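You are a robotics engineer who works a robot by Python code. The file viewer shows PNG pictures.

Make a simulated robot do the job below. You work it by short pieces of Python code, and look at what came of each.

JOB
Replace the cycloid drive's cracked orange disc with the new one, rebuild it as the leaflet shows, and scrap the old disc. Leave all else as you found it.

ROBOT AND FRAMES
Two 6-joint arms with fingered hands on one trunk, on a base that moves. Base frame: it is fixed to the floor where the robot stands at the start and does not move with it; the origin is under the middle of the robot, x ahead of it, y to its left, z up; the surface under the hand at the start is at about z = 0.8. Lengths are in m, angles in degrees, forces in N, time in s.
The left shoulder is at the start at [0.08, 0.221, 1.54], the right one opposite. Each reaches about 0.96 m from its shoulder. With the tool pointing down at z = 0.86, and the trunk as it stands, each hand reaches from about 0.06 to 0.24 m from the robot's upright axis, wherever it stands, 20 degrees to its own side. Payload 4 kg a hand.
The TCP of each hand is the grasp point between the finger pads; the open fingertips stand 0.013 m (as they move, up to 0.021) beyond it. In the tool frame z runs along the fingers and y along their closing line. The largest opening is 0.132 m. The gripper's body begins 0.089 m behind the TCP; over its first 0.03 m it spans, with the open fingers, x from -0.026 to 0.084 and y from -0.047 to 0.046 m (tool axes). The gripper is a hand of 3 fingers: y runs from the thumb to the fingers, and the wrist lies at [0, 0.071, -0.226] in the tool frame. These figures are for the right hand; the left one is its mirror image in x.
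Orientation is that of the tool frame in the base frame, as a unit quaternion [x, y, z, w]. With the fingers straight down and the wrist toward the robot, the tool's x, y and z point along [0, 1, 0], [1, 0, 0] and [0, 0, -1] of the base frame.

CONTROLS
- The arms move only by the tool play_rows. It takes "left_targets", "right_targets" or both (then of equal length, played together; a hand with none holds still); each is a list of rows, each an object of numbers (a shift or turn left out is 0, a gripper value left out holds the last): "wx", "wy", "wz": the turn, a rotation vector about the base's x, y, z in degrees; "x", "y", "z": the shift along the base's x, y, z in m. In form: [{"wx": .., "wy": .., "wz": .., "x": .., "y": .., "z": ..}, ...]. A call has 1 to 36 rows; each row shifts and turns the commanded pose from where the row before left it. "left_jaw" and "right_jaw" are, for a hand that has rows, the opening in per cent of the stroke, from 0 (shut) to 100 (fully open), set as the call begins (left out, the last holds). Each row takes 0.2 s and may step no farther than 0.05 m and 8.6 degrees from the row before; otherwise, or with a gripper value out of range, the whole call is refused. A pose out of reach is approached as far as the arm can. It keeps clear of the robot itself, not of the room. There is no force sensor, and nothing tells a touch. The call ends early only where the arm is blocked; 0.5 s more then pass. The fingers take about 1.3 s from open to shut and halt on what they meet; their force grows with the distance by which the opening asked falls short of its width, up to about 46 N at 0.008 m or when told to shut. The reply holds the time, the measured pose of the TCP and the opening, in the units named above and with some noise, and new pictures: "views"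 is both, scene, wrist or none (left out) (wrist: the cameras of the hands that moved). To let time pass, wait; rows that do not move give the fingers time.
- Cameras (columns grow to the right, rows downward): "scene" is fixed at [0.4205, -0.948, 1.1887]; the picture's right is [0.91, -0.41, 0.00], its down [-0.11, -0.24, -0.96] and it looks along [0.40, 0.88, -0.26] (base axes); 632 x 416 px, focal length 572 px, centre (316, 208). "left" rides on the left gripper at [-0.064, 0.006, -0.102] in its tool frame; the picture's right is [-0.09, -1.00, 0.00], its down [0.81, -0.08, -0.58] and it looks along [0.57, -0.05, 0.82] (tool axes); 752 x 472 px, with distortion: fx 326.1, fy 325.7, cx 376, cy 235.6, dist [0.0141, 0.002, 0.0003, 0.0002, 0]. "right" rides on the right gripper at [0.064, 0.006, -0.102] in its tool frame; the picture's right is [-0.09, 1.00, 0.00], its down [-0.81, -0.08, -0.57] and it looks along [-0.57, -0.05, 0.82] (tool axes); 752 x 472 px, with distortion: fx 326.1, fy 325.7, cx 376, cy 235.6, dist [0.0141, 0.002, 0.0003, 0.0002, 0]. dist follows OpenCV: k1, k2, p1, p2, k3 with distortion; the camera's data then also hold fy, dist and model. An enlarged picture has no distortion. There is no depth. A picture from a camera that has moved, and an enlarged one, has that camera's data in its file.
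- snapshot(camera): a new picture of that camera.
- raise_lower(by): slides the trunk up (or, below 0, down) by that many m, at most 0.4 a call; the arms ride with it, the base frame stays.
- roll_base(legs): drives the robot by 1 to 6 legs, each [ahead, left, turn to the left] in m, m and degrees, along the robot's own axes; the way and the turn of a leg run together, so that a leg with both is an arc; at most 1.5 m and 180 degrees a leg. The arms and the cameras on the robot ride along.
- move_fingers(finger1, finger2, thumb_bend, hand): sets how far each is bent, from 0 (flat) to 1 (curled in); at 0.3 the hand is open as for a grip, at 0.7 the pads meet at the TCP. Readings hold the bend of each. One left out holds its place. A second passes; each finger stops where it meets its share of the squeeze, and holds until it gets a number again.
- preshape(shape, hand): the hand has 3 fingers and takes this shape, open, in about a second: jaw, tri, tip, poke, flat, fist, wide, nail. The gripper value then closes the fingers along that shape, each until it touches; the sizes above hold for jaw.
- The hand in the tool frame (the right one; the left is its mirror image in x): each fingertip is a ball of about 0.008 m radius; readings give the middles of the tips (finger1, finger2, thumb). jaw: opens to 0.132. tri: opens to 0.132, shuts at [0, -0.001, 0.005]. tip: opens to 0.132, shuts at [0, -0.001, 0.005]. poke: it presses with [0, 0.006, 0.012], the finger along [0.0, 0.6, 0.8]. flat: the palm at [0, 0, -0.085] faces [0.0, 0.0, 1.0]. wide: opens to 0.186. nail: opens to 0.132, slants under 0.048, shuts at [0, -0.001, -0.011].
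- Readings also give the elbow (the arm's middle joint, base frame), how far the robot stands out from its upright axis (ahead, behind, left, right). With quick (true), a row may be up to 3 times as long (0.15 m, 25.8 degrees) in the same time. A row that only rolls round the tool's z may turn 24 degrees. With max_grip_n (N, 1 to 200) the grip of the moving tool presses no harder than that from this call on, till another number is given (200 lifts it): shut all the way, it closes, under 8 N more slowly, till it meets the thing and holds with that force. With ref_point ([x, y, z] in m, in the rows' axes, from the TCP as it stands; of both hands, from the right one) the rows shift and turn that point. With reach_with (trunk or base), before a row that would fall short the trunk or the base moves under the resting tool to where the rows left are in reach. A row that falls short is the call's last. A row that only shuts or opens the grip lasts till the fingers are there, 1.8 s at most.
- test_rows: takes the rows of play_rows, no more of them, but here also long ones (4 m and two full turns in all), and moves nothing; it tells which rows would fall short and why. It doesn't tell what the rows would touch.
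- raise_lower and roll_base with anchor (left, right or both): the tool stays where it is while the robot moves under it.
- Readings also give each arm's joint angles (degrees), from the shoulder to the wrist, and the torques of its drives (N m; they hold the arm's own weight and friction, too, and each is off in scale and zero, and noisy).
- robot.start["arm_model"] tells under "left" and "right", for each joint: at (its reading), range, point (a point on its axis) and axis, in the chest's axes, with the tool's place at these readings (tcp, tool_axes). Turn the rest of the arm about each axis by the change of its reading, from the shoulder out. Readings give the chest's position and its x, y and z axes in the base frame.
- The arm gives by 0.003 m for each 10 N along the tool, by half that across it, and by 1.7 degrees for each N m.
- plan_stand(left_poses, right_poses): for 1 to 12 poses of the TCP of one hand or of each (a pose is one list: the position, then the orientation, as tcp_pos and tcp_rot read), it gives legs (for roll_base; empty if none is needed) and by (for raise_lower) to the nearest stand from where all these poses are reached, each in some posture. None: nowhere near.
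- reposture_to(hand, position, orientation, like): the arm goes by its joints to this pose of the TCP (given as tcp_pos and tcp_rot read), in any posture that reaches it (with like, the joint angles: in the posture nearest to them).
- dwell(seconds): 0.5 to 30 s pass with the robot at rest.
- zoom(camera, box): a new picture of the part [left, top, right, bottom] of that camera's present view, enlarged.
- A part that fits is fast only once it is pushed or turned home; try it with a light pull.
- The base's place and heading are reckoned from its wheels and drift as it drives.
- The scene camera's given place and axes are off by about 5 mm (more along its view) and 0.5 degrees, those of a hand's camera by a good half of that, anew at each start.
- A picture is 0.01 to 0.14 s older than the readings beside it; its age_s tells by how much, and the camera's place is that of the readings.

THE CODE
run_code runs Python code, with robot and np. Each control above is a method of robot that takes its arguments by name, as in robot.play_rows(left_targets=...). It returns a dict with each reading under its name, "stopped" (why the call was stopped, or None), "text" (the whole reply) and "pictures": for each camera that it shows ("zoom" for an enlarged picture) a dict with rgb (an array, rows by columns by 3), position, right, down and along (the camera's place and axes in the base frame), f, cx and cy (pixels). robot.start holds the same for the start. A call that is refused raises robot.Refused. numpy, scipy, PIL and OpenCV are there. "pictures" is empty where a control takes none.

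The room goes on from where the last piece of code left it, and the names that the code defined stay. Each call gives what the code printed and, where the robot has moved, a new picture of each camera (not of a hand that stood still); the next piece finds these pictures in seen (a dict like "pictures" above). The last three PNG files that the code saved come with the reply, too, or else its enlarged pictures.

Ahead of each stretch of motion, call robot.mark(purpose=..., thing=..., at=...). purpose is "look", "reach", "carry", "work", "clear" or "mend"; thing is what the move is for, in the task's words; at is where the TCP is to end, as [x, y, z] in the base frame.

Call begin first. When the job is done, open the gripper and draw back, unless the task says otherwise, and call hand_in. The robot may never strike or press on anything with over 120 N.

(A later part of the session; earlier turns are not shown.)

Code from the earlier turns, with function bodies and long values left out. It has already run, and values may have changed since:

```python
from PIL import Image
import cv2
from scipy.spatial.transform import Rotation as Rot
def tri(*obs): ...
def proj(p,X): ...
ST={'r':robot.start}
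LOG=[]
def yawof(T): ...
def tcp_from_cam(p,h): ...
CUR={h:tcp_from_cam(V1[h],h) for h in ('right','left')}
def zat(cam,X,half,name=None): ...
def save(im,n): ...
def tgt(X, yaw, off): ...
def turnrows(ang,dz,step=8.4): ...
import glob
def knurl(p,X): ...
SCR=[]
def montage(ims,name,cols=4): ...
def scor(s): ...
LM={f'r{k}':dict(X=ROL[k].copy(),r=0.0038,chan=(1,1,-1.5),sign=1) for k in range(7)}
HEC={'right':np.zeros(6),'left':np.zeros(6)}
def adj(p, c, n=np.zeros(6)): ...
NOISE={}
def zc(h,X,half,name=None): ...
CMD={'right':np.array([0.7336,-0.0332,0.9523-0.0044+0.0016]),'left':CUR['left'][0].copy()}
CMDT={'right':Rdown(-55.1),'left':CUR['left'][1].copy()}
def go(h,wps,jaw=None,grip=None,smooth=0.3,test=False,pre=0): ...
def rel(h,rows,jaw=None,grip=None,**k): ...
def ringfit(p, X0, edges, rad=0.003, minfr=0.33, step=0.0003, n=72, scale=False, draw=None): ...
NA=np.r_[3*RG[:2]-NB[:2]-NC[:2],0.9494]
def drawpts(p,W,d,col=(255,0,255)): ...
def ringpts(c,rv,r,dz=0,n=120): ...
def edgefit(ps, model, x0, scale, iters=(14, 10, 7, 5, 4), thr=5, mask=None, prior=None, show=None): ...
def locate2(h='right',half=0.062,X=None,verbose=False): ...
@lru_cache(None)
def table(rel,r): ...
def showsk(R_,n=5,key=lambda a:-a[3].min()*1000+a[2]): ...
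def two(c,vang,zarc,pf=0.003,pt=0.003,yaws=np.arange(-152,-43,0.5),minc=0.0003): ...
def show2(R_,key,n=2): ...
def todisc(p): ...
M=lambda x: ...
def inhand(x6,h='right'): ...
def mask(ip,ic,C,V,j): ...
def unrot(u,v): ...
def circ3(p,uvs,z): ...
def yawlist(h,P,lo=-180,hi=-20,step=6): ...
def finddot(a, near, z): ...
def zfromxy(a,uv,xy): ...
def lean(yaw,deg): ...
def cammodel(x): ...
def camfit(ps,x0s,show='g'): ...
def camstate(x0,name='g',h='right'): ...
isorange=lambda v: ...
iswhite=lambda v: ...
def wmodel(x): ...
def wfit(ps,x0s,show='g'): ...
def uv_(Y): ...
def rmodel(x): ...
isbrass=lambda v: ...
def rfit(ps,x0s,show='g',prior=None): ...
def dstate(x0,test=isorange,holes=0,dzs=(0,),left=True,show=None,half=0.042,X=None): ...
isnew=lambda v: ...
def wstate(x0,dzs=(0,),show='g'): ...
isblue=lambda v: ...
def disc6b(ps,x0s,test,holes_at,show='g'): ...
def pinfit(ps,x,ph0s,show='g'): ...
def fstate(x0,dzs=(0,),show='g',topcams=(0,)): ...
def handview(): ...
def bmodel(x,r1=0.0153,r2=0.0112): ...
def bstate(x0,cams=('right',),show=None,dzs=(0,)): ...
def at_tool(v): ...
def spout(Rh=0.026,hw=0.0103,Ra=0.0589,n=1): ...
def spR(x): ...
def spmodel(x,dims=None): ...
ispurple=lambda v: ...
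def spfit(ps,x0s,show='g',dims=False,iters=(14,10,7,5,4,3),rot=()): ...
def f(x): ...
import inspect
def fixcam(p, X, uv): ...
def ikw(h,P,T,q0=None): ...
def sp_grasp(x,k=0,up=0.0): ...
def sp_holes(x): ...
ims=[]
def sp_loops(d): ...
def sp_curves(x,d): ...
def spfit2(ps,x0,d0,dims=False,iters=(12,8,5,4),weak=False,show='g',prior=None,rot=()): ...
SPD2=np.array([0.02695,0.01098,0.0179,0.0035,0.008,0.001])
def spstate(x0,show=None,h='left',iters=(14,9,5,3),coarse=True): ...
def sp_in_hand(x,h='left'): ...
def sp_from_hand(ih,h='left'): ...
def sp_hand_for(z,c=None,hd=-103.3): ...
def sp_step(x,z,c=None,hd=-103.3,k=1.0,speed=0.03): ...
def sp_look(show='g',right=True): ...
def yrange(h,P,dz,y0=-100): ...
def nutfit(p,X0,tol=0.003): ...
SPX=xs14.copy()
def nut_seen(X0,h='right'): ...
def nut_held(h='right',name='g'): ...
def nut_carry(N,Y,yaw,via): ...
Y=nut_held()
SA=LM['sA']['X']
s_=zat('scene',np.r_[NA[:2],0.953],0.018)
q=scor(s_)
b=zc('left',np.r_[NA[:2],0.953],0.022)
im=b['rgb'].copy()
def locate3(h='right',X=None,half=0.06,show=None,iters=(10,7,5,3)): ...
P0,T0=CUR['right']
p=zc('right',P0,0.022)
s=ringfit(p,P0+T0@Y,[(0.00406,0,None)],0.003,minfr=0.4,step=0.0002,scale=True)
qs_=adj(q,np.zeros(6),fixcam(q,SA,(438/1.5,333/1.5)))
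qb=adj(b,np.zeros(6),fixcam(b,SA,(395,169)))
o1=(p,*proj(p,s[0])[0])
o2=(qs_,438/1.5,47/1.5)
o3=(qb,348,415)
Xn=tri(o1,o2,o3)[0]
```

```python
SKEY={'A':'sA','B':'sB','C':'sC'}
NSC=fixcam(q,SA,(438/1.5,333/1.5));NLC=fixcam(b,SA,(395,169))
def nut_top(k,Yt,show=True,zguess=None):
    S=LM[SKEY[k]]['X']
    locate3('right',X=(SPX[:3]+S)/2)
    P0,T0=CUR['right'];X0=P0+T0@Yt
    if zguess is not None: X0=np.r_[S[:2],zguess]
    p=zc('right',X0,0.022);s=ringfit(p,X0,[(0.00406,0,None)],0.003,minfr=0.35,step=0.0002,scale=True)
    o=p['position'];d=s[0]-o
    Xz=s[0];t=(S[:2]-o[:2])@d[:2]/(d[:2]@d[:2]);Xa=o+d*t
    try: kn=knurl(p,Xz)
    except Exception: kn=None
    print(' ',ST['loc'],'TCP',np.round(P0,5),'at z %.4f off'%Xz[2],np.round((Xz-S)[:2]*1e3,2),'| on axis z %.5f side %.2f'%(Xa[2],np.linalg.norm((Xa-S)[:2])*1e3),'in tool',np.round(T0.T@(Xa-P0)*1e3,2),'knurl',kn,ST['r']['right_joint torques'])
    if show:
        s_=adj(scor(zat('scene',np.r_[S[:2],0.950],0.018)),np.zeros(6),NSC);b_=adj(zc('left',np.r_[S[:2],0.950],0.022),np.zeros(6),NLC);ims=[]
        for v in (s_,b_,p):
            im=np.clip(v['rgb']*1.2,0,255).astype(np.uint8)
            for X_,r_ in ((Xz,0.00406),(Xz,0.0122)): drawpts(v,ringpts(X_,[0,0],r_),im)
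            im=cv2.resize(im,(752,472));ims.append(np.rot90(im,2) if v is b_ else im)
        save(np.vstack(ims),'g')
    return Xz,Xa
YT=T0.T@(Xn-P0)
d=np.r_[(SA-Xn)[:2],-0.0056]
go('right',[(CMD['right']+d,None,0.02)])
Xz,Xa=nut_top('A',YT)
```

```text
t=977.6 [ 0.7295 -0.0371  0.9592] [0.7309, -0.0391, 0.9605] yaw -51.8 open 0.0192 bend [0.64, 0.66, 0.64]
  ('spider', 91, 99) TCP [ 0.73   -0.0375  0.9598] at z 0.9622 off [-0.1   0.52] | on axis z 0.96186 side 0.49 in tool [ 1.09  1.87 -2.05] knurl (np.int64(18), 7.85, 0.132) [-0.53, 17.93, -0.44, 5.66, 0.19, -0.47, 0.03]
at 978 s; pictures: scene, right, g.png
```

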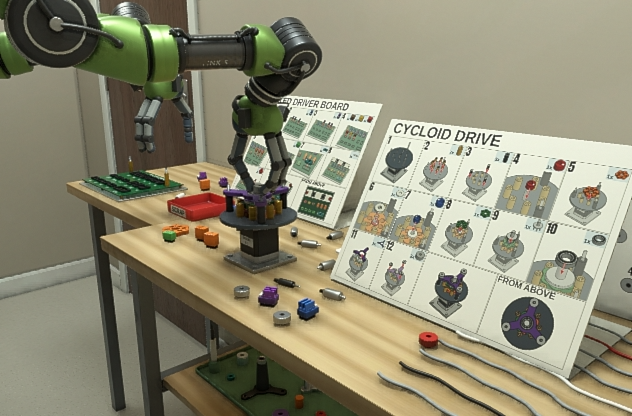

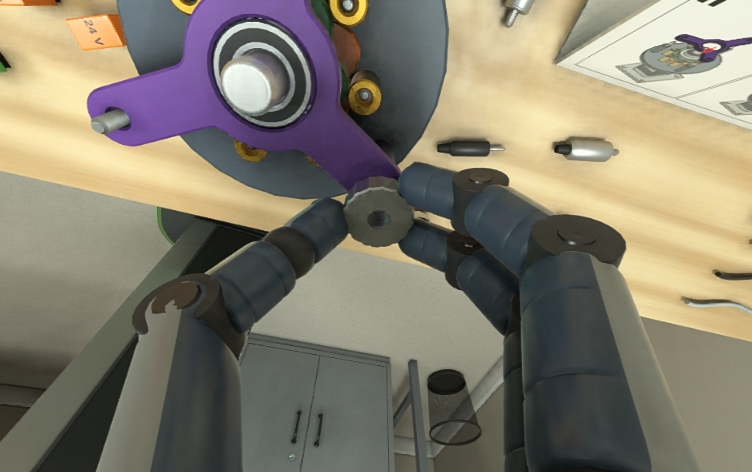

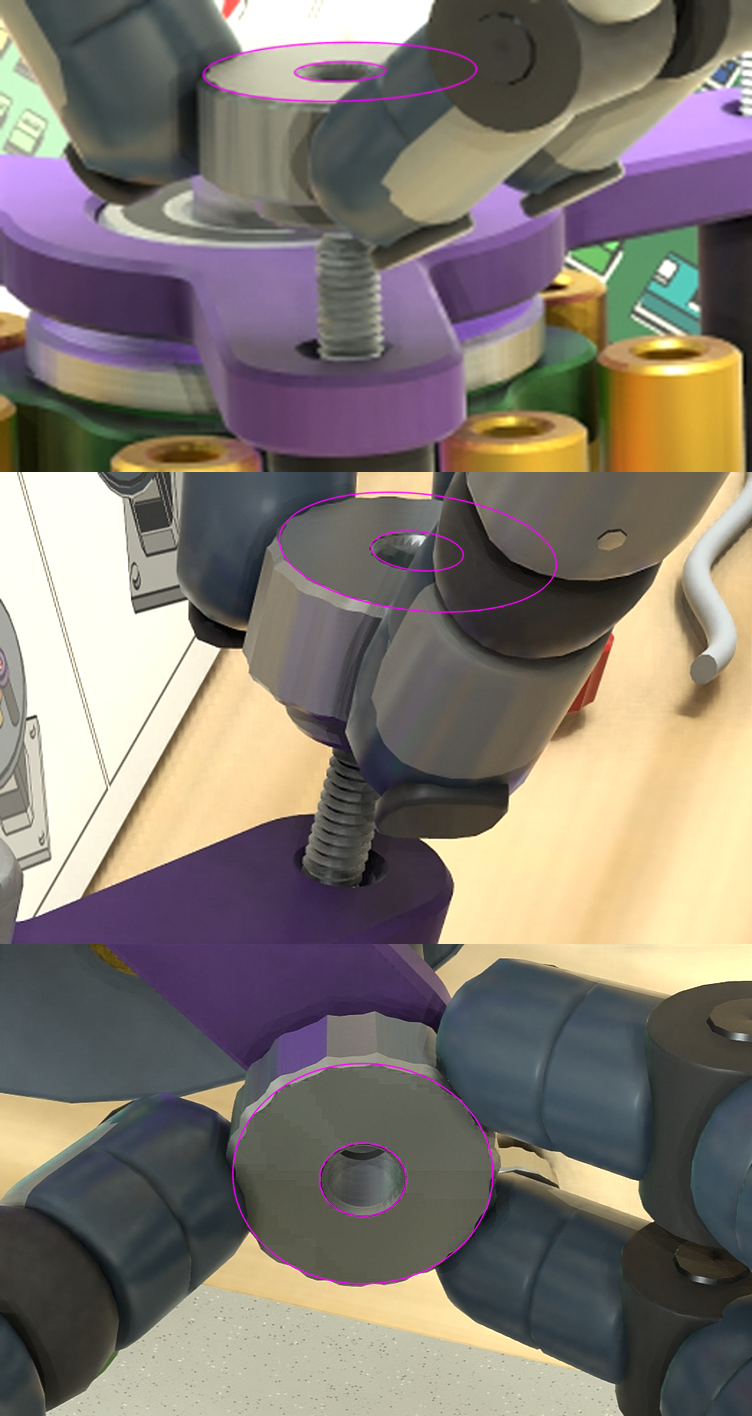

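```python
rel('right',[dict(x=0.0002,y=-0.0004,z=-0.0012),dict(z=-0.002),dict(z=-0.002),dict(z=-0.002),dict(z=-0.0014)])
Xz,Xa=nut_top('A',YT)
```

```text
t=978.9 [ 0.73   -0.0373  0.95  ] [0.7318, -0.0395, 0.9504] yaw -51.7 open 0.0191 bend [0.65, 0.66, 0.64]
  ('spider', 84, 94) TCP [ 0.73   -0.0381  0.9508] at z 0.9532 off [-0.26  0.01] | on axis z 0.95355 side 0.14 in tool [ 1.35  1.7  -2.71] knurl (np.int64(18), 7.77, 0.139) [-0.5, 19.23, -0.74, 5.25, 0.15, -0.12, -0.15]
at 979 s; pictures: scene, right, g.png
```

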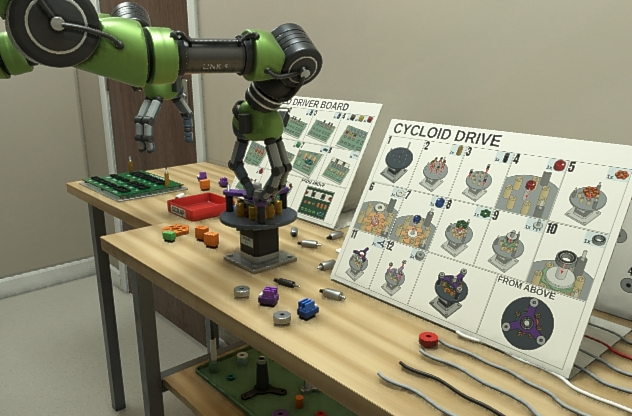

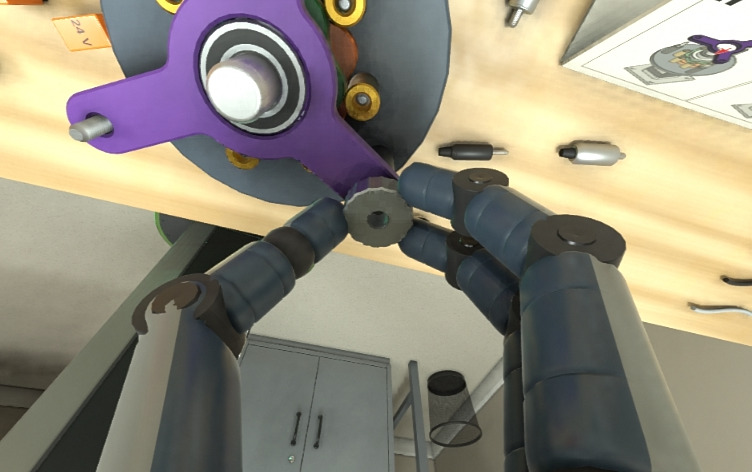

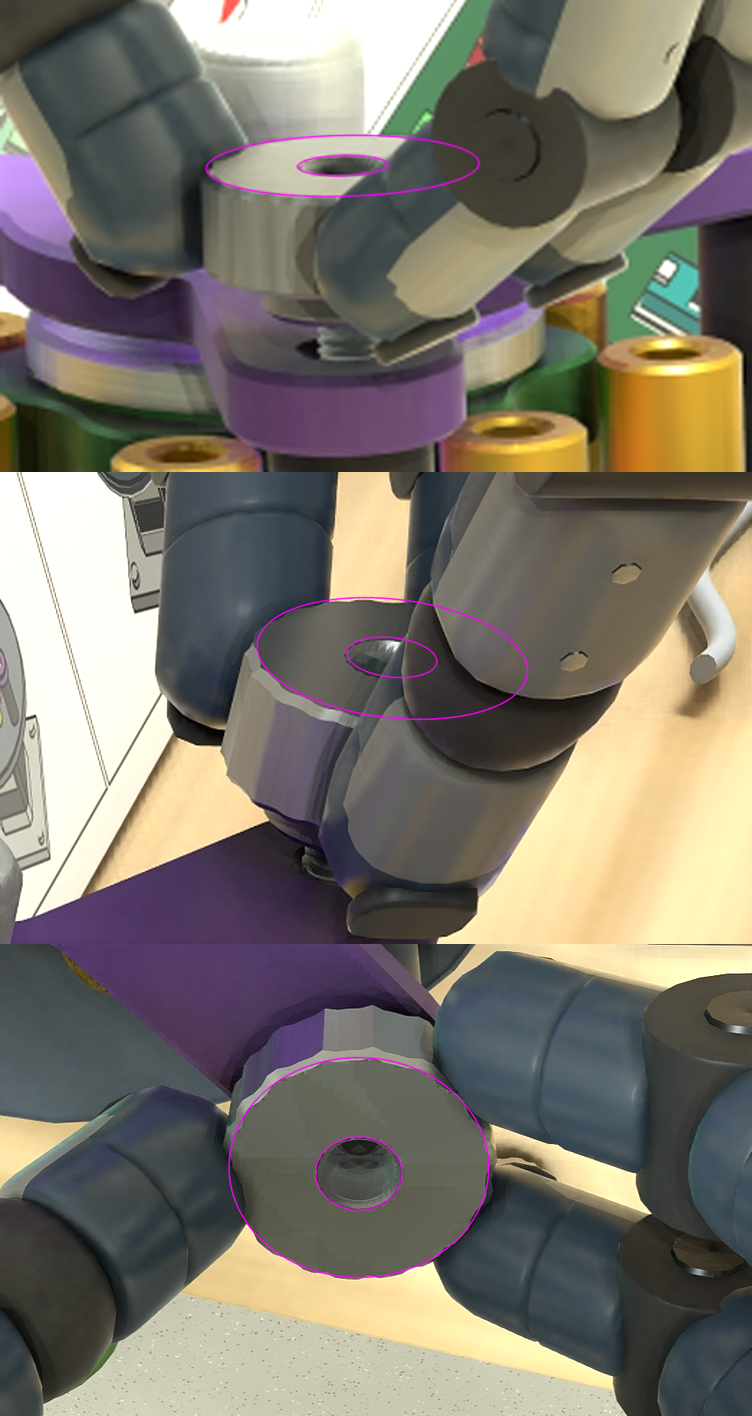

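```python
robot.mark(purpose='work',thing='thumb nut 1',at=[0.7322,-0.0387,0.949])
print(CMD['right'],yawof(CMDT['right']))
rel('right',turnrows(-102,-0.0010,step=12),grip=8,ref_point=[float(x) for x in CMDT['right']@np.array([0.0004,0.0012,0])])
Xz,Xa=nut_top('A',YT)
```

```text
[ 0.7304 -0.0392  0.9498] -51.999999999999986
  t=981.5 [ 0.7327 -0.0365  0.9506] [0.734, -0.038, 0.9504] yaw -153.7 open 0.0179 bend [0.65, 0.66, 0.65]
  ('spider', 73, 74) TCP [ 0.7329 -0.0369  0.9505] at z 0.9528 off [-0.2   0.29] | on axis z 0.95337 side 0.09 in tool [ 1.3   1.48 -2.91] knurl (np.int64(18), 8.77, 0.135) [0.48, 10.55, -0.42, 5.22, -0.51, 0.2, -0.12]
at 982 s; pictures: scene, right, g.png
```

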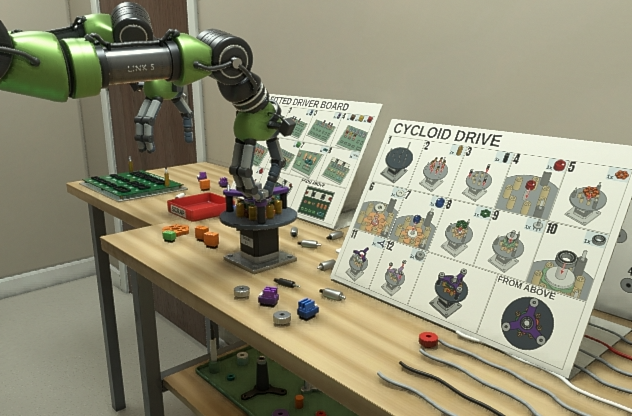

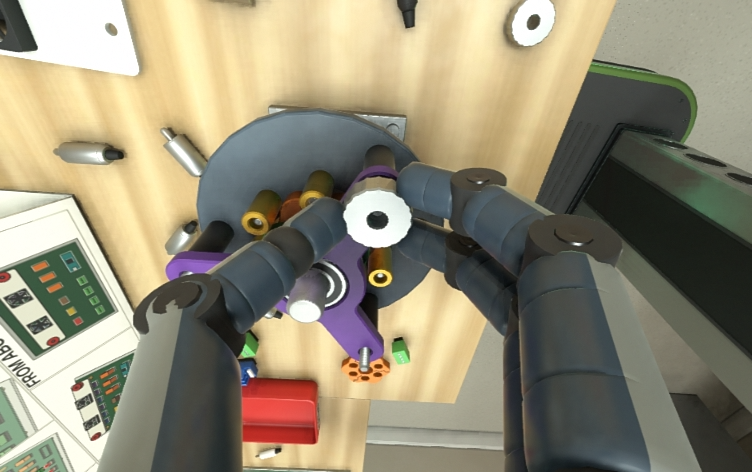

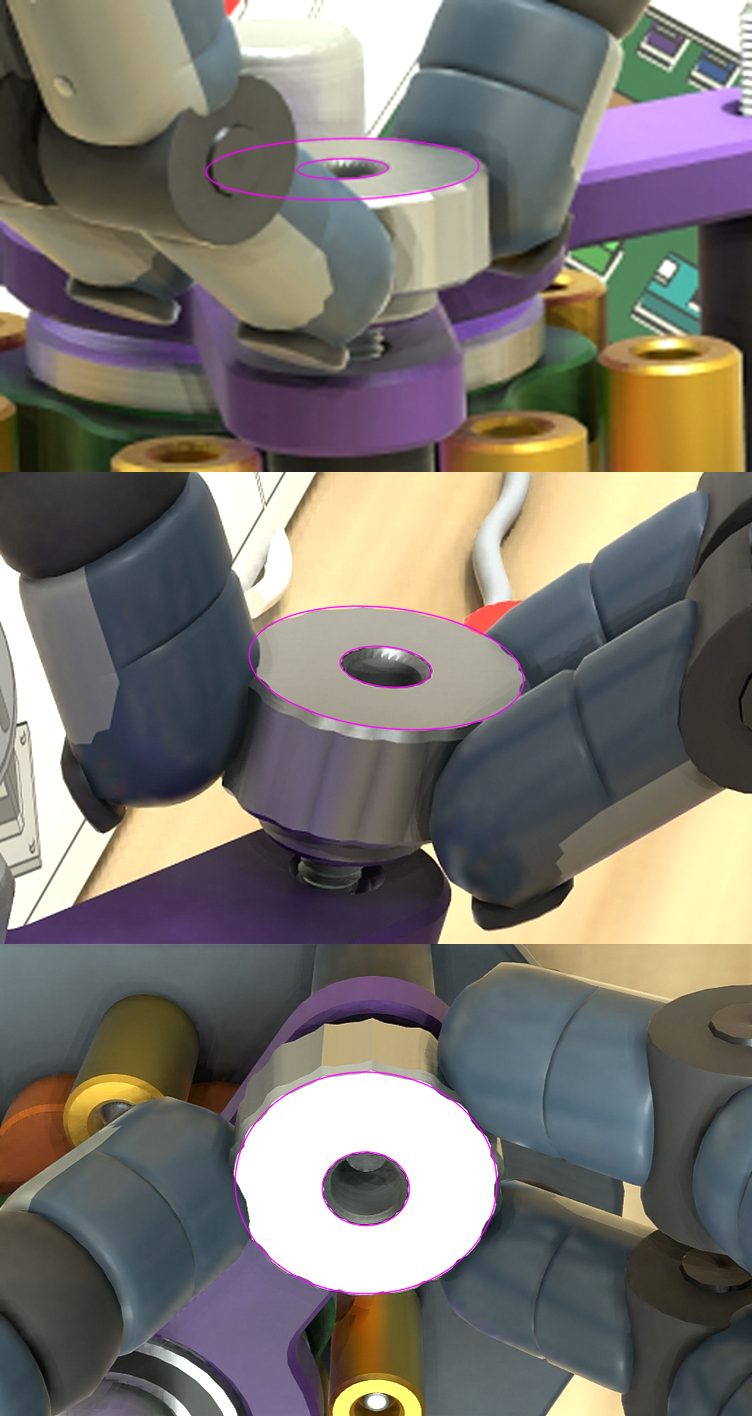

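```python
YN=np.array([0.0012,0.0014])
def nut_z(k,z0):
    # height from the resting left camera: the hole's rim on the stud's axis
    S=LM[SKEY[k]]['X'];b_=adj(zc('left',np.r_[S[:2],0.950],0.02),np.zeros(6),NLCS[k])
    hd=b_['position'][:2]-S[:2];hd/=np.linalg.norm(hd);lat=np.array([-hd[1],hd[0]])
    best=None
    for dz in (-0.0006,0,0.0006):
        x,n,N=edgefit([b_],lambda x:[ringpts(np.r_[S[:2]+lat*x[1],x[0]],[0,0],0.00406,n=60)],[z0+dz,0],[.001,.001],iters=(7,5,3,2.5),thr=2.5)
        if best is None or n>best[1]: best=(x,n,N)
    im=b_['rgb'].copy();drawpts(b_,ringpts(np.r_[S[:2]+lat*best[0][1],best[0][0]],[0,0],0.00406),im)
    SCR.append(np.ascontiguousarray(np.rot90(cv2.resize(im,(376,236),interpolation=cv2.INTER_AREA),2)))
    return best[0][0],best[0][1],best[1]
NLCS={'A':NLC}
def nut_tool(k,top):
    S=LM[SKEY[k]]['X'];locate3('right',X=(SPX[:3]+S)/2)
    P0,T0=CUR['right'];X0=np.r_[S[:2],top];p=zc('right',X0,0.022)
    s=ringfit(p,X0,[(0.00406,0,None)],0.003,minfr=0.3,step=0.0002,scale=True)
    if s is None: return T0.T@(X0-P0),None,None,None
    o=p['position'];d=s[0]-o;t=(S[:2]-o[:2])@d[:2]/(d[:2]@d[:2]);Xa=o+d*t
    return T0.T@(s[0]-P0),knurl(p,s[0])[1],Xa[2],np.linalg.norm((Xa-S)[:2])
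def screw(k,top,n,y0,y1,grip=10,step=12):
    S=LM[SKEY[k]]['X']
    for i in range(n):
        h='right';zt=max(0.9490,top-0.002)
        # open and turn back about the nut
        Yw=yawof(CMDT[h]);ref=CMDT[h]@np.array([0.0005,0.0012,0])
        rel(h,[{},dict(z=0.0)]+turnrows(y0-Yw,0,step=17),jaw=0.034,ref_point=[float(x) for x in ref])
        v,k0,za,e=nut_tool(k,top);P0,T0=CUR[h]
        d=T0@np.r_[v[:2]-YN,0];d[2]=zt-P0[2]
        if k0 is None or np.abs(d).max()>0.003 or e>0.0012: print('off',v,k0,za,e,d);return top,None
        d*=0.8
        rel(h,[dict(x=d[0],y=d[1],z=d[2]),{}]+turnrows(y1-y0,-0.0004 if zt>0.9492 else 0,step=step),jaw=0.0,grip=grip,ref_point=[float(x) for x in CMDT[h]@np.array([0.0005,0.0012,0])])
        top+=(y1-y0+3)/360*0.001
        v1,k1,za1,e1=nut_tool(k,top);z,lat,nn=nut_z(k,top)
        slip=((k1-k0-(y1-y0))+10)%20-10 if k1 is not None else None
        print('stroke',i,'corr',np.round(d*1e3,1),'thread %.5f left cam %.5f (%d) own %.5f/%.5f'%(top,z,nn,za,za1 or 0),'knurl',k0,k1,'lag',None if slip is None else round(slip,1),'in tool',np.round(v1*1e3,1),'j7 torque',ST['r']['right_joint torques'][6])
    return top,z
SCR.clear();print(nut_z('A',0.9533))
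top,z=screw('A',0.9533,3,-47,-156)
montage(SCR,'g',cols=2)
```

```text
(np.float64(0.9525978969143143), np.float64(0.00021165951011285113), 53)
  t=985.6 [ 0.7298 -0.0379  0.9494] [0.7312, -0.0394, 0.9492] yaw -46.8 open 0.0349 bend [0.6, 0.6, 0.59]
  t=988.8 [ 0.733  -0.0354  0.9509] [0.7338, -0.0365, 0.9512] yaw -155.8 open 0.0198 bend [0.64, 0.66, 0.64]
stroke 0 corr [-0.3  0.2  1.4] thread 0.95301 left cam 0.95240 (55) own 0.95336/0.95311 knurl 9.14 12.27 lag -7.9 in tool [ 1.7  1.7 -2.3] j7 torque -0.28
  t=992.3 [ 0.731  -0.0375  0.9518] [0.7323, -0.0386, 0.952] yaw -46.9 open 0.0339 bend [0.6, 0.6, 0.6]
  t=995.9 [ 0.7331 -0.0376  0.9494] [0.7325, -0.0375, 0.9508] yaw -155.9 open 0.018 bend [0.65, 0.66, 0.64]
stroke 1 corr [-0.1 -0.3 -0.4] thread 0.95271 left cam 0.95215 (53) own 0.95319/0.95265 knurl 8.98 7.77 lag 7.8 in tool [ 1.2  1.3 -2.8] j7 torque -0.27
  t=999.3 [ 0.7305 -0.0389  0.951 ] [0.732, -0.0412, 0.9505] yaw -46.7 open 0.0342 bend [0.6, 0.6, 0.6]
  t=1003.3 [ 0.7329 -0.0373  0.9497] [0.7347, -0.0383, 0.9506] yaw -155.9 open 0.0189 bend [0.65, 0.66, 0.64]
stroke 2 corr [ 0.1 -0.1 -0. ] thread 0.95242 left cam 0.95176 (54) own 0.95259/0.95235 knurl 8.03 6.01 lag 7.0 in tool [ 0.7  1.2 -2.2] j7 torque -0.37
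at 1003 s; pictures: scene, g.png
```

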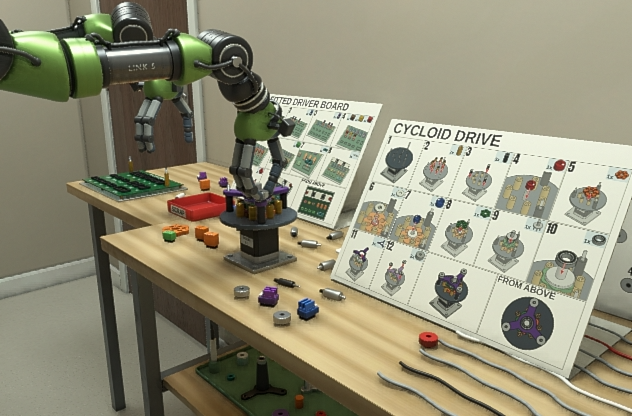

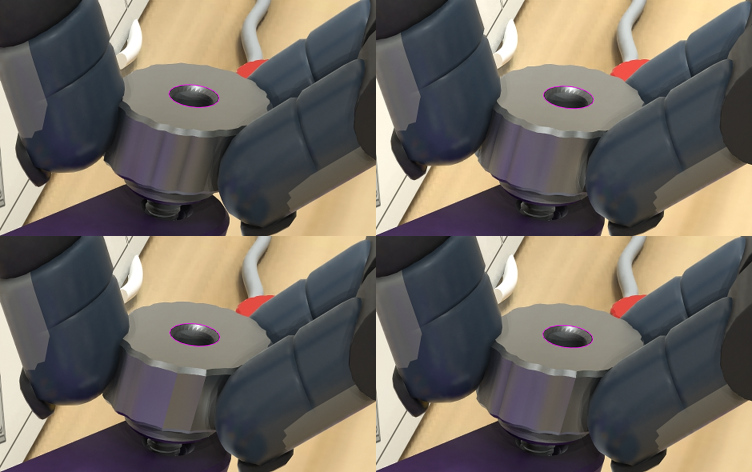

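```python
SCR.clear()
top,z=screw('A',top,8,-47,-156)
montage(SCR,'g',cols=4)
```

```text
t=1006.7 [ 0.7286 -0.0394  0.9502] [0.73, -0.0399, 0.9501] yaw -46.6 open 0.0334 bend [0.6, 0.6, 0.6]
  t=1010.9 [ 0.7347 -0.0374  0.9501] [0.7356, -0.0379, 0.9506] yaw -156.0 open 0.019 bend [0.65, 0.65, 0.64]
stroke 0 corr [ 0.8 -0.  -0.1] thread 0.95212 left cam 0.95153 (56) own 0.95244/0.95225 knurl 1.99 20.0 lag 7.0 in tool [ 0.5  1.8 -2.4] j7 torque -0.42
  t=1014.3 [ 0.731  -0.0389  0.9493] [0.7308, -0.0394, 0.9494] yaw -47.0 open 0.0328 bend [0.6, 0.6, 0.6]
  t=1018.3 [ 0.7331 -0.0371  0.9491] [0.7338, -0.0388, 0.9491] yaw -155.6 open 0.0181 bend [0.65, 0.66, 0.64]
stroke 1 corr [-0.8  0.5  0. ] thread 0.95183 left cam 0.95123 (55) own 0.95224/0.95190 knurl 19.0 15.0 lag 5.0 in tool [ 1.1  1.2 -2.1] j7 torque 0.11
  t=1021.7 [ 0.7292 -0.0371  0.9497] [0.7307, -0.0382, 0.9501] yaw -46.7 open 0.0353 bend [0.6, 0.6, 0.59]
  t=1024.9 [ 0.7336 -0.0381  0.9499] [0.7335, -0.038, 0.9499] yaw -155.7 open 0.0187 bend [0.65, 0.66, 0.64]
stroke 2 corr [ 0.8 -0.5 -0.4] thread 0.95153 left cam 0.95099 (55) own 0.95168/0.95166 knurl 16.08 8.54 lag 1.5 in tool [ 0.3  1.  -1.3] j7 torque -0.01
  t=1028.3 [ 0.7318 -0.0379  0.9497] [0.7323, -0.0388, 0.9498] yaw -46.7 open 0.0335 bend [0.6, 0.6, 0.6]
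  t=1031.5 [ 0.7342 -0.0372  0.9484] [0.7334, -0.0381, 0.9494] yaw -156.0 open 0.0169 bend [0.65, 0.66, 0.64]
stroke 3 corr [-0.8 -0.4 -0.6] thread 0.95124 left cam 0.95076 (57) own 0.95185/0.95126 knurl 7.58 1.66 lag 3.1 in tool [ 1.   1.1 -2.2] j7 torque -0.19
  t=1034.9 [ 0.7301 -0.0388  0.9501] [0.7316, -0.0395, 0.9485] yaw -46.6 open 0.034 bend [0.6, 0.6, 0.59]
  t=1039.1 [ 0.7334 -0.0376  0.9478] [0.7329, -0.0385, 0.9496] yaw -156.0 open 0.0178 bend [0.65, 0.66, 0.64]
stroke 4 corr [ 0.3 -0.3 -0.3] thread 0.95094 left cam 0.95045 (56) own 0.95129/0.95111 knurl 20.36 17.27 lag 5.9 in tool [ 0.6  1.  -2.3] j7 torque -0.02
  t=1042.5 [ 0.7313 -0.0392  0.9489] [0.7315, -0.0386, 0.9508] yaw -46.7 open 0.0347 bend [0.6, 0.6, 0.59]
  t=1046.6 [ 0.7325 -0.0369  0.9478] [0.7338, -0.0386, 0.9486] yaw -155.9 open 0.0193 bend [0.65, 0.66, 0.63]
stroke 5 corr [-0.5  0.2 -0.6] thread 0.95065 left cam 0.95010 (54) own 0.95100/0.95074 knurl 13.99 9.0 lag 4.0 in tool [ 0.8  0.7 -2.2] j7 torque -0.14
  t=1050.0 [ 0.7301 -0.0397  0.9493] [0.7311, -0.0392, 0.9497] yaw -46.8 open 0.0313 bend [0.6, 0.6, 0.61]
  t=1053.7 [ 0.7344 -0.0365  0.9471] [0.7346, -0.0378, 0.9485] yaw -155.8 open 0.0147 bend [0.64, 0.65, 0.66]
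stroke 6 corr [ 0.5  0.  -0.2] thread 0.95036 left cam 0.94986 (54) own 0.95074/0.95044 knurl 10.3 5.87 lag 4.6 in tool [ 0.7  2.5 -2.1] j7 torque 0.02
  t=1057.1 [ 0.7309 -0.0376  0.9481] [0.7312, -0.0384, 0.9482] yaw -46.6 open 0.0335 bend [0.6, 0.6, 0.6]
  t=1060.2 [ 0.7324 -0.0375  0.9478] [0.734, -0.0394, 0.9481] yaw -155.8 open 0.018 bend [0.66, 0.66, 0.64]
stroke 7 corr [ 0.1 -1.4  0.6] thread 0.95006 left cam 0.94962 (56) own 0.95049/0.95004 knurl 5.81 1.72 lag 4.9 in tool [ 0.4  0.8 -1.9] j7 torque -0.36
at 1060 s; pictures: scene, g.png
```

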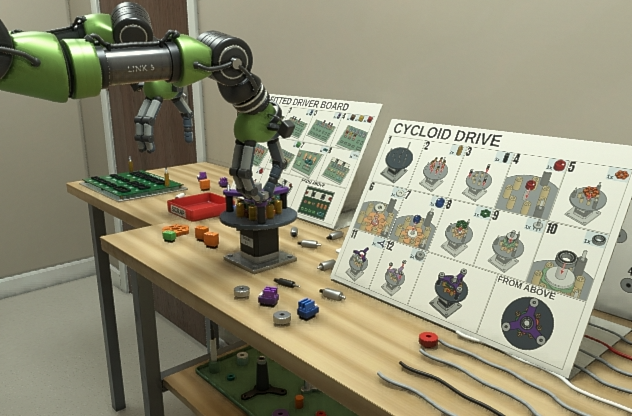

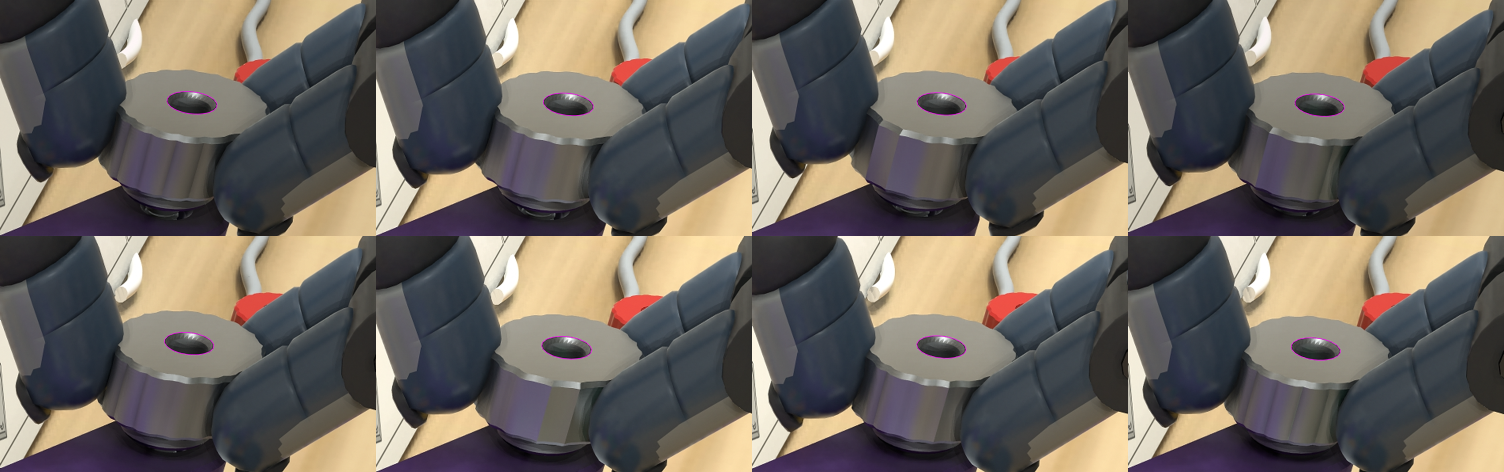

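```python
src=inspect.getsource(screw).replace('zt=max(0.9490,top-0.002)','zt=max(0.9497,top-0.0015)').replace('zt>0.9492','zt>0.9499')
exec(src)
SCR.clear()
top,z=screw('A',top,1,-47,-156,grip=12)
s_=zat('scene',np.r_[NA[:2],0.942],0.018);save(s_['rgb'],'s1')
```

```text
t=1063.6 [ 0.7313 -0.0399  0.9486] [0.7308, -0.0407, 0.9473] yaw -46.7 open 0.0333 bend [0.59, 0.59, 0.6]
  t=1066.8 [ 0.7322 -0.038   0.9481] [0.7339, -0.0381, 0.95] yaw -156.0 open 0.0172 bend [0.65, 0.66, 0.64]
stroke 0 corr [-0.4  0.7  0.7] thread 0.94977 left cam 0.94914 (55) own 0.95044/0.94998 knurl 0.78 8.36 lag -3.4 in tool [ 0.6  0.9 -0.8] j7 torque -0.31
at 1067 s; pictures: scene, s1.png
```

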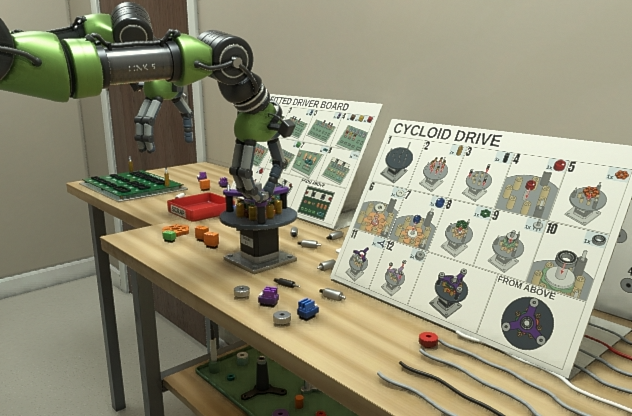

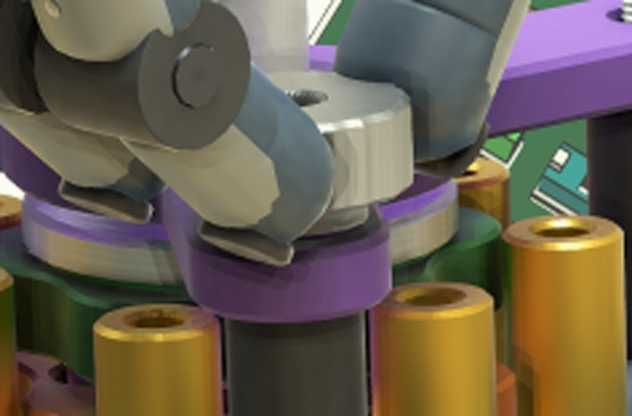

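```python
def regrip(k,top,y0,grip,ang,zt=0.9497):
    h='right';Yw=yawof(CMDT[h]);ref=CMDT[h]@np.array([0.0005,0.0012,0])
    rel(h,[{},dict(z=0.0)]+turnrows(y0-Yw,0,step=17),jaw=0.034,ref_point=[float(x) for x in ref])
    v,k0,za,e=nut_tool(k,top);P0,T0=CUR[h]
    d=T0@np.r_[v[:2]-YN,0];d[2]=zt-P0[2];print('open: knurl',k0,'z',round(za,5),'corr',np.round(d*1e3,1))
    assert np.abs(d).max()<0.003
    d*=0.8
    rel(h,[dict(x=d[0],y=d[1],z=d[2]),{}]+turnrows(ang,0,step=10),jaw=0.0,grip=grip,ref_point=[float(x) for x in CMDT[h]@np.array([0.0005,0.0012,0])])
    return report(k,top)
def report(k,top):
    v1,k1,za1,e1=nut_tool(k,top)
    print(' yaw %.1f (cmd %.1f) knurl %s z %.5f'%(yawof(CUR['right'][1]),yawof(CMDT['right']),k1,za1),'in tool',np.round(v1*1e3,1),ST['r']['right_joint torques'],ST['r']['right_bend']);return k1
def turn_on(k,top,ang,grip=None):
    h='right';rel(h,turnrows(ang,0,step=10),grip=grip,ref_point=[float(x) for x in CMDT[h]@np.array([0.0005,0.0012,0])]);return report(k,top)
regrip('A',0.9497,-47,14,-50)
```

```text
t=1070.2 [ 0.7297 -0.0384  0.9494] [0.7309, -0.0389, 0.9511] yaw -46.7 open 0.0348 bend [0.6, 0.6, 0.6]
open: knurl 8.4 z 0.94985 corr [ 0.5 -0.2 -0.2]
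  t=1073.4 [ 0.7317 -0.0368  0.948 ] [0.7317, -0.0379, 0.9494] yaw -96.7 open 0.0195 bend [0.65, 0.66, 0.64]
 yaw -96.7 (cmd -97.0) knurl 3.27 z 0.94993 in tool [ 1.   1.3 -1. ] [2.7, 17.15, -0.3, 6.1, -0.4, 0.59, -0.22] [0.65, 0.66, 0.64]
at 1073 s; pictures: scene, right, 3564_zoom.png, 3567_zoom.png, 3569_zoom.png
```

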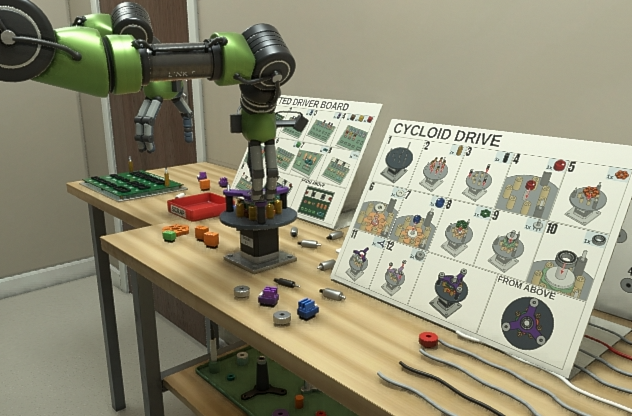

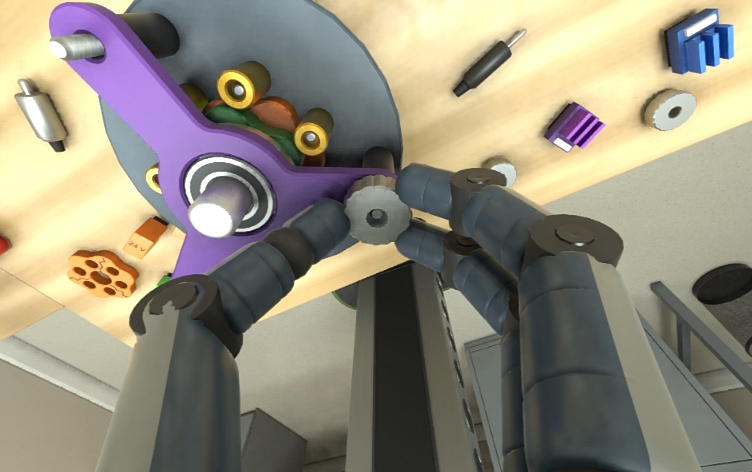

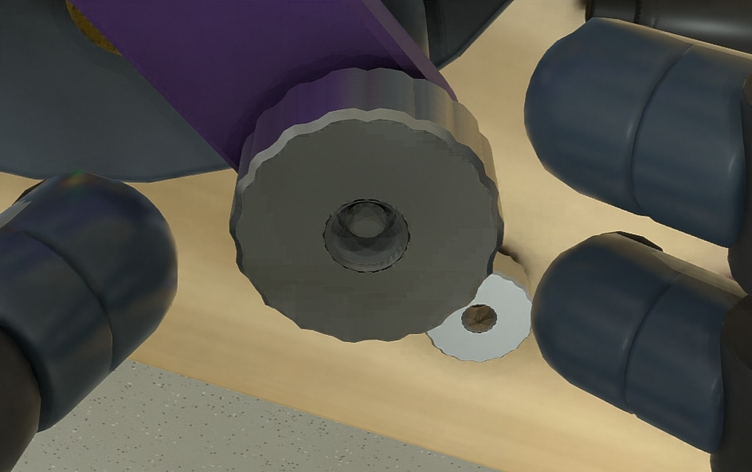

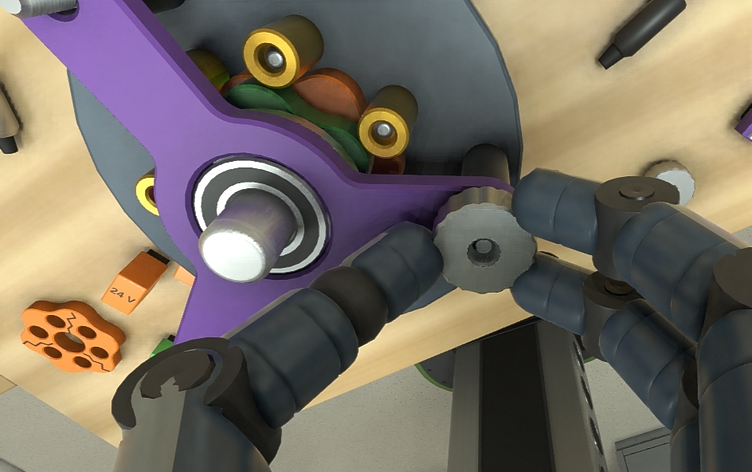

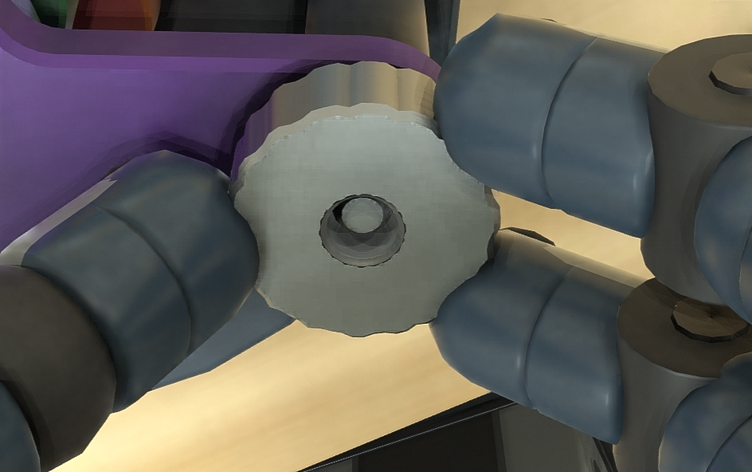

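```python
k1=turn_on('A',0.9497,-27)
if abs((k1-(3.27-27)+10)%20-10)<3: k1=turn_on('A',0.9497,-31)
print(nut_z('A',0.949))
save(SCR[-1],'g')
```

```text
t=1074.7 [ 0.7318 -0.0365  0.9481] [0.733, -0.0374, 0.9494] yaw -123.8 open 0.0195 bend [0.65, 0.66, 0.64]
 yaw -123.7 (cmd -124.0) knurl 16.39 z 0.95008 in tool [ 1.   1.4 -0.7] [1.15, 13.98, -0.59, 6.33, -0.33, 0.39, -0.09] [0.65, 0.66, 0.64]
  t=1076.4 [ 0.7335 -0.0381  0.9486] [0.735, -0.0372, 0.9483] yaw -154.8 open 0.0195 bend [0.65, 0.66, 0.64]
 yaw -154.7 (cmd -155.0) knurl 5.49 z 0.94945 in tool [ 0.9  1.5 -1.2] [3.25, 13.79, -0.55, 5.71, -0.66, 0.53, -0.35] [0.65, 0.66, 0.64]
(np.float64(0.948837303812725), np.float64(0.000978219313762133), 55)
at 1076 s; pictures: scene, right, g.png
```

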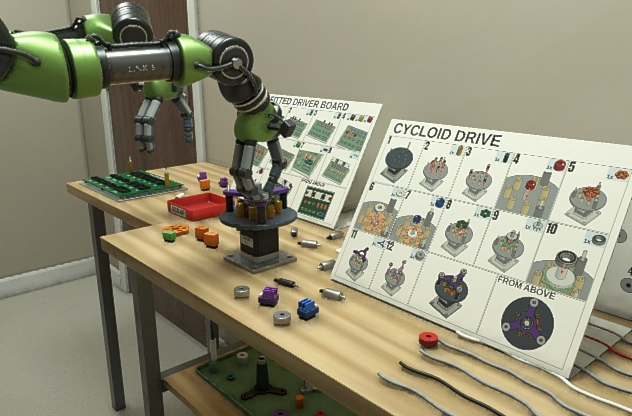

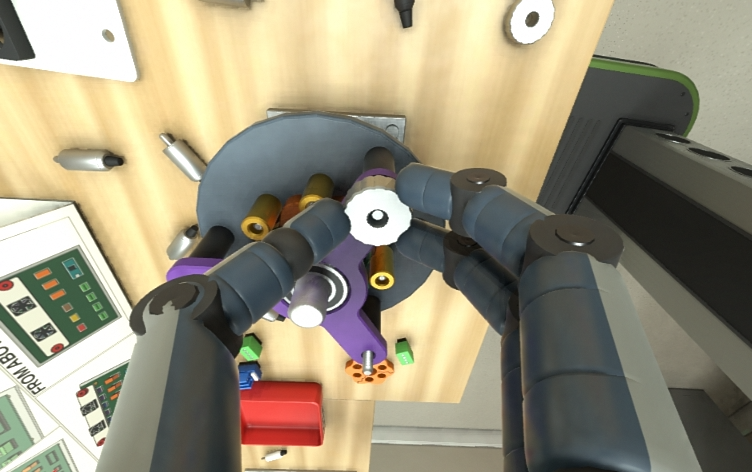

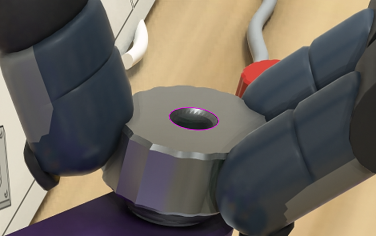

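```python
def tighten(k,top,y0,y1,grip=16,first=-33,stepa=-27):
    S=LM[SKEY[k]]['X']
    k0=regrip(k,top,y0,grip,first);out=[k0]
    while yawof(CMDT['right'])+stepa>=y1-0.5:
        k1=turn_on(k,top,stepa);lag=(k1-(k0+stepa)+10)%20-10;print('   lag',round(lag,1));out.append(k1);k0=k1
        if abs(lag)>2.0: print('stopped following');return True
    return False
done=tighten('A',0.9495,-47,-156)
s_=zat('scene',np.r_[NA[:2],0.942],0.018);save(s_['rgb'],'s1')
```

```text
t=1079.9 [ 0.7299 -0.0375  0.9491] [0.7311, -0.04, 0.9488] yaw -46.9 open 0.0347 bend [0.6, 0.6, 0.59]
open: knurl 6.12 z 0.94991 corr [0.3 0.2 0.5]
  t=1083.1 [ 0.7305 -0.0376  0.9491] [0.7307, -0.0383, 0.949] yaw -79.6 open 0.0181 bend [0.65, 0.67, 0.64]
 yaw -79.6 (cmd -80.0) knurl 14.39 z 0.95002 in tool [ 1.2  1.  -0.3] [1.81, 17.13, -0.53, 6.2, 0.06, -0.52, 0.16] [0.65, 0.67, 0.64]
  t=1084.3 [ 0.7316 -0.037   0.9497] [0.7324, -0.038, 0.9498] yaw -106.5 open 0.0182 bend [0.66, 0.67, 0.64]
 yaw -106.3 (cmd -107.0) knurl 8.3 z 0.94991 in tool [ 1.2  1.1 -0.4] [1.79, 17.6, -0.43, 6.83, -0.25, 0.63, -0.16] [0.66, 0.67, 0.64]
   lag 0.9
  t=1085.7 [ 0.7325 -0.0375  0.9492] [0.7324, -0.0382, 0.9492] yaw -133.8 open 0.0186 bend [0.66, 0.67, 0.64]
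 yaw -133.4 (cmd -134.0) knurl 2.55 z 0.95001 in tool [1.  1.1 0. ] [2.26, 15.52, -0.74, 6.78, -0.52, 1.02, -0.27] [0.66, 0.67, 0.64]
   lag 1.2
at 1086 s; pictures: scene, right, s1.png
```

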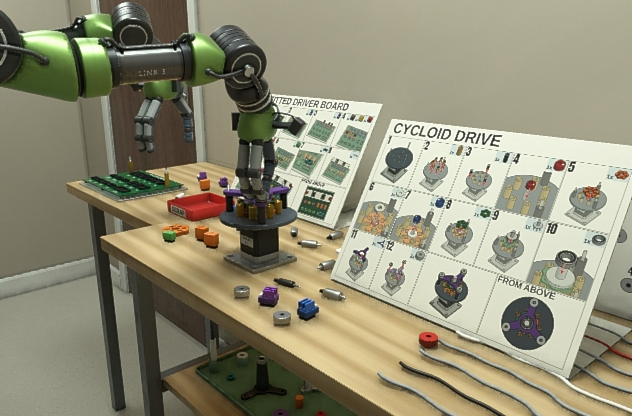

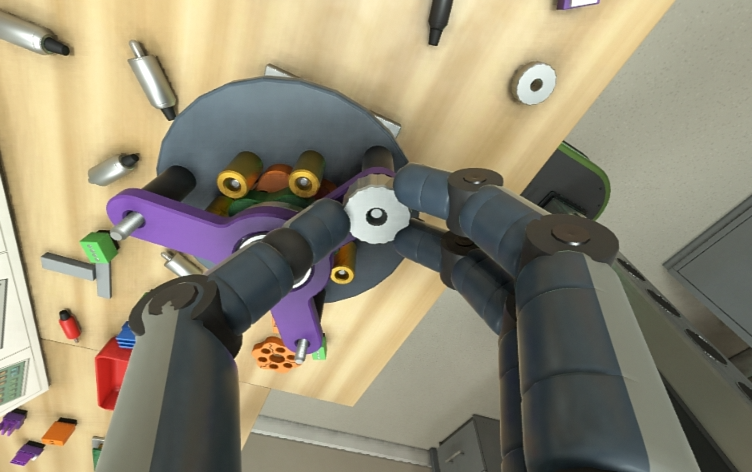

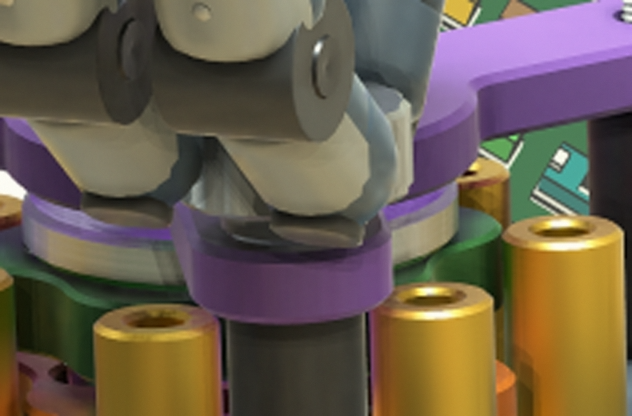

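```python
k1=turn_on('A',0.9495,-22);print((k1-(2.55-22)+10)%20-10)
print(nut_z('A',0.9488));save(SCR[-1],'g')
for L in LOG[-8:]: print(L['clock'],L['right_joint angles'][6],L['right_joint torques'][6],L['right_opening'])
```

```text
t=1086.9 [ 0.7328 -0.0365  0.9504] [0.7338, -0.0383, 0.9494] yaw -155.4 open 0.0188 bend [0.66, 0.66, 0.64]
 yaw -155.1 (cmd -156.0) knurl 3.18 z 0.94992 in tool [0.6 1.4 0.4] [1.84, 14.25, -0.63, 7.23, -0.58, 0.95, -0.13] [0.66, 0.66, 0.64]
2.6299999999999955
(np.float64(0.9485530961350299), np.float64(0.0010052325261907674), 58)
1073.4 100.0 -0.22 0.0195
1074.7 124.6 -0.09 0.0195
1076.4 162.8 -0.35 0.0195
1079.9 59.1 0.0 0.0347
1083.1 85.9 0.16 0.0181
1084.3 108.4 -0.16 0.0182
1085.7 135.7 -0.27 0.0186
1086.9 163.8 -0.13 0.0188
at 1087 s; pictures: scene, right, g.png
```

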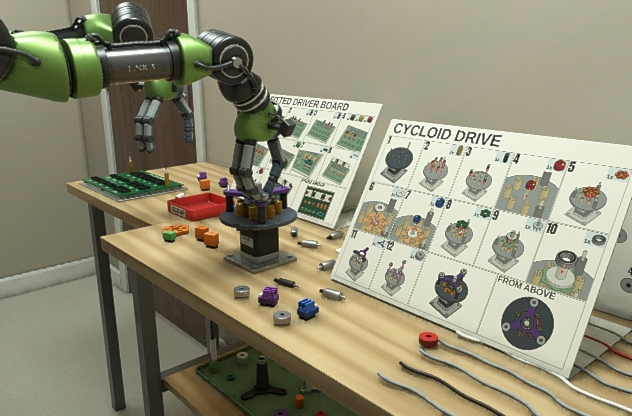

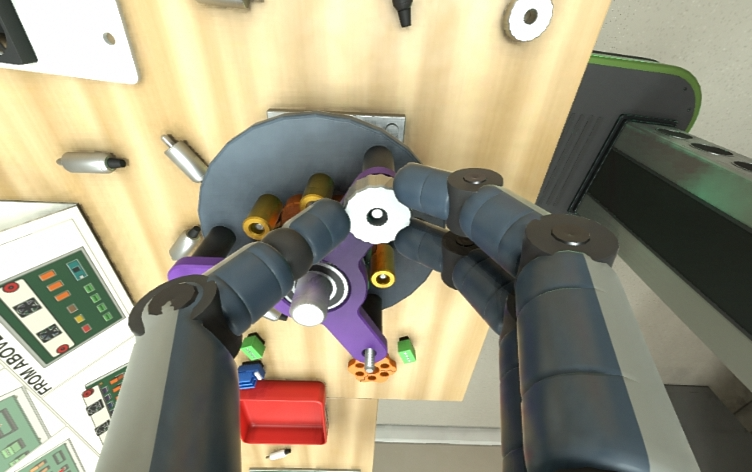

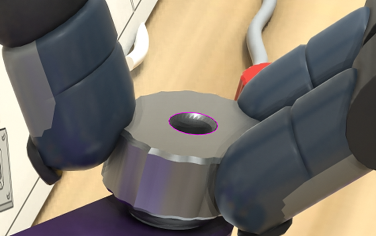

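```python
cands=[]
for nm,v in list(globals().items()):
    if isinstance(v,dict) and 'rgb' in v and 'position' in v and abs(v['position'][1]+0.948)<0.01:
        uv=proj(v,np.r_[NA[:2],0.945])[0];H,W=v['rgb'].shape[:2]
        if 0<uv[0]<W and 0<uv[1]<H: cands.append((nm,round(v['f']),np.round(uv)))
print(cands)
fl=sorted(glob.glob('*_zoom.png'),key=lambda s:int(s.split('_')[0]));print(len(fl),fl[:12])
im=Image.open(fl[0]);print(im.info)
```

```text
[('z1', 864, array([ 73., 133.])), ('z2', 1981, array([325., 113.])), ('z3', 2642, array([628., 151.])), ('drive_s', 3962, array([334., 178.])), ('v', 4816, array([342., 184.])), ('q', 9144, array([286., 249.])), ('s3', 6792, array([316., 246.])), ('s4', 6792, array([316., 246.])), ('q_', 6792, array([294., 229.])), ('s5', 6792, array([316., 246.])), ('s_', 9144, array([317., 179.])), ('qs_', 9144, array([292., 236.]))]
0 []
Traceback (most recent call last):
  File "code396", line 8, in <module>
    im=Image.open(fl[0]);print(im.info)
                  ~~^^^
IndexError: list index out of range
at 1087 s; pictures: none, as the robot has not moved
```

```python
def rewarp(p,ref):
    H,W=ref['rgb'].shape[:2];uu,vv=np.meshgrid(np.arange(W)+.5,np.arange(H)+.5)
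    x=(uu-ref['cx'])/ref['f']*p['f']+p['cx']-.5;y=(vv-ref['cy'])/ref['f']*p['f']+p['cy']-.5
    return cv2.remap(p['rgb'],x.astype(np.float32),y.astype(np.float32),cv2.INTER_CUBIC)
s_=zat('scene',np.r_[NA[:2],0.942],0.018)
ims=[rewarp(globals()[n],s_) for n in ('drive_s','v','s3')]+[s_['rgb']]
save(np.vstack([np.hstack(ims[:2]),np.hstack(ims[2:])]),'g')
```

```text
Traceback (most recent call last):
  File "code397", line 6, in <module>
    ims=[rewarp(globals()[n],s_) for n in ('drive_s','v','s3')]+[s_['rgb']]
         ~~~~~~^^^^^^^^^^^^^^^^^
  File "code397", line 3, in rewarp
    x=(uu-ref['cx'])/ref['f']*p['f']+p['cx']-.5;y=(vv-ref['cy'])/ref['f']*p['f']+p['cy']-.5
                              ~^^^^^
TypeError: list indices must be integers or slices, not str
at 1087 s; pictures: 3616_zoom.png
```

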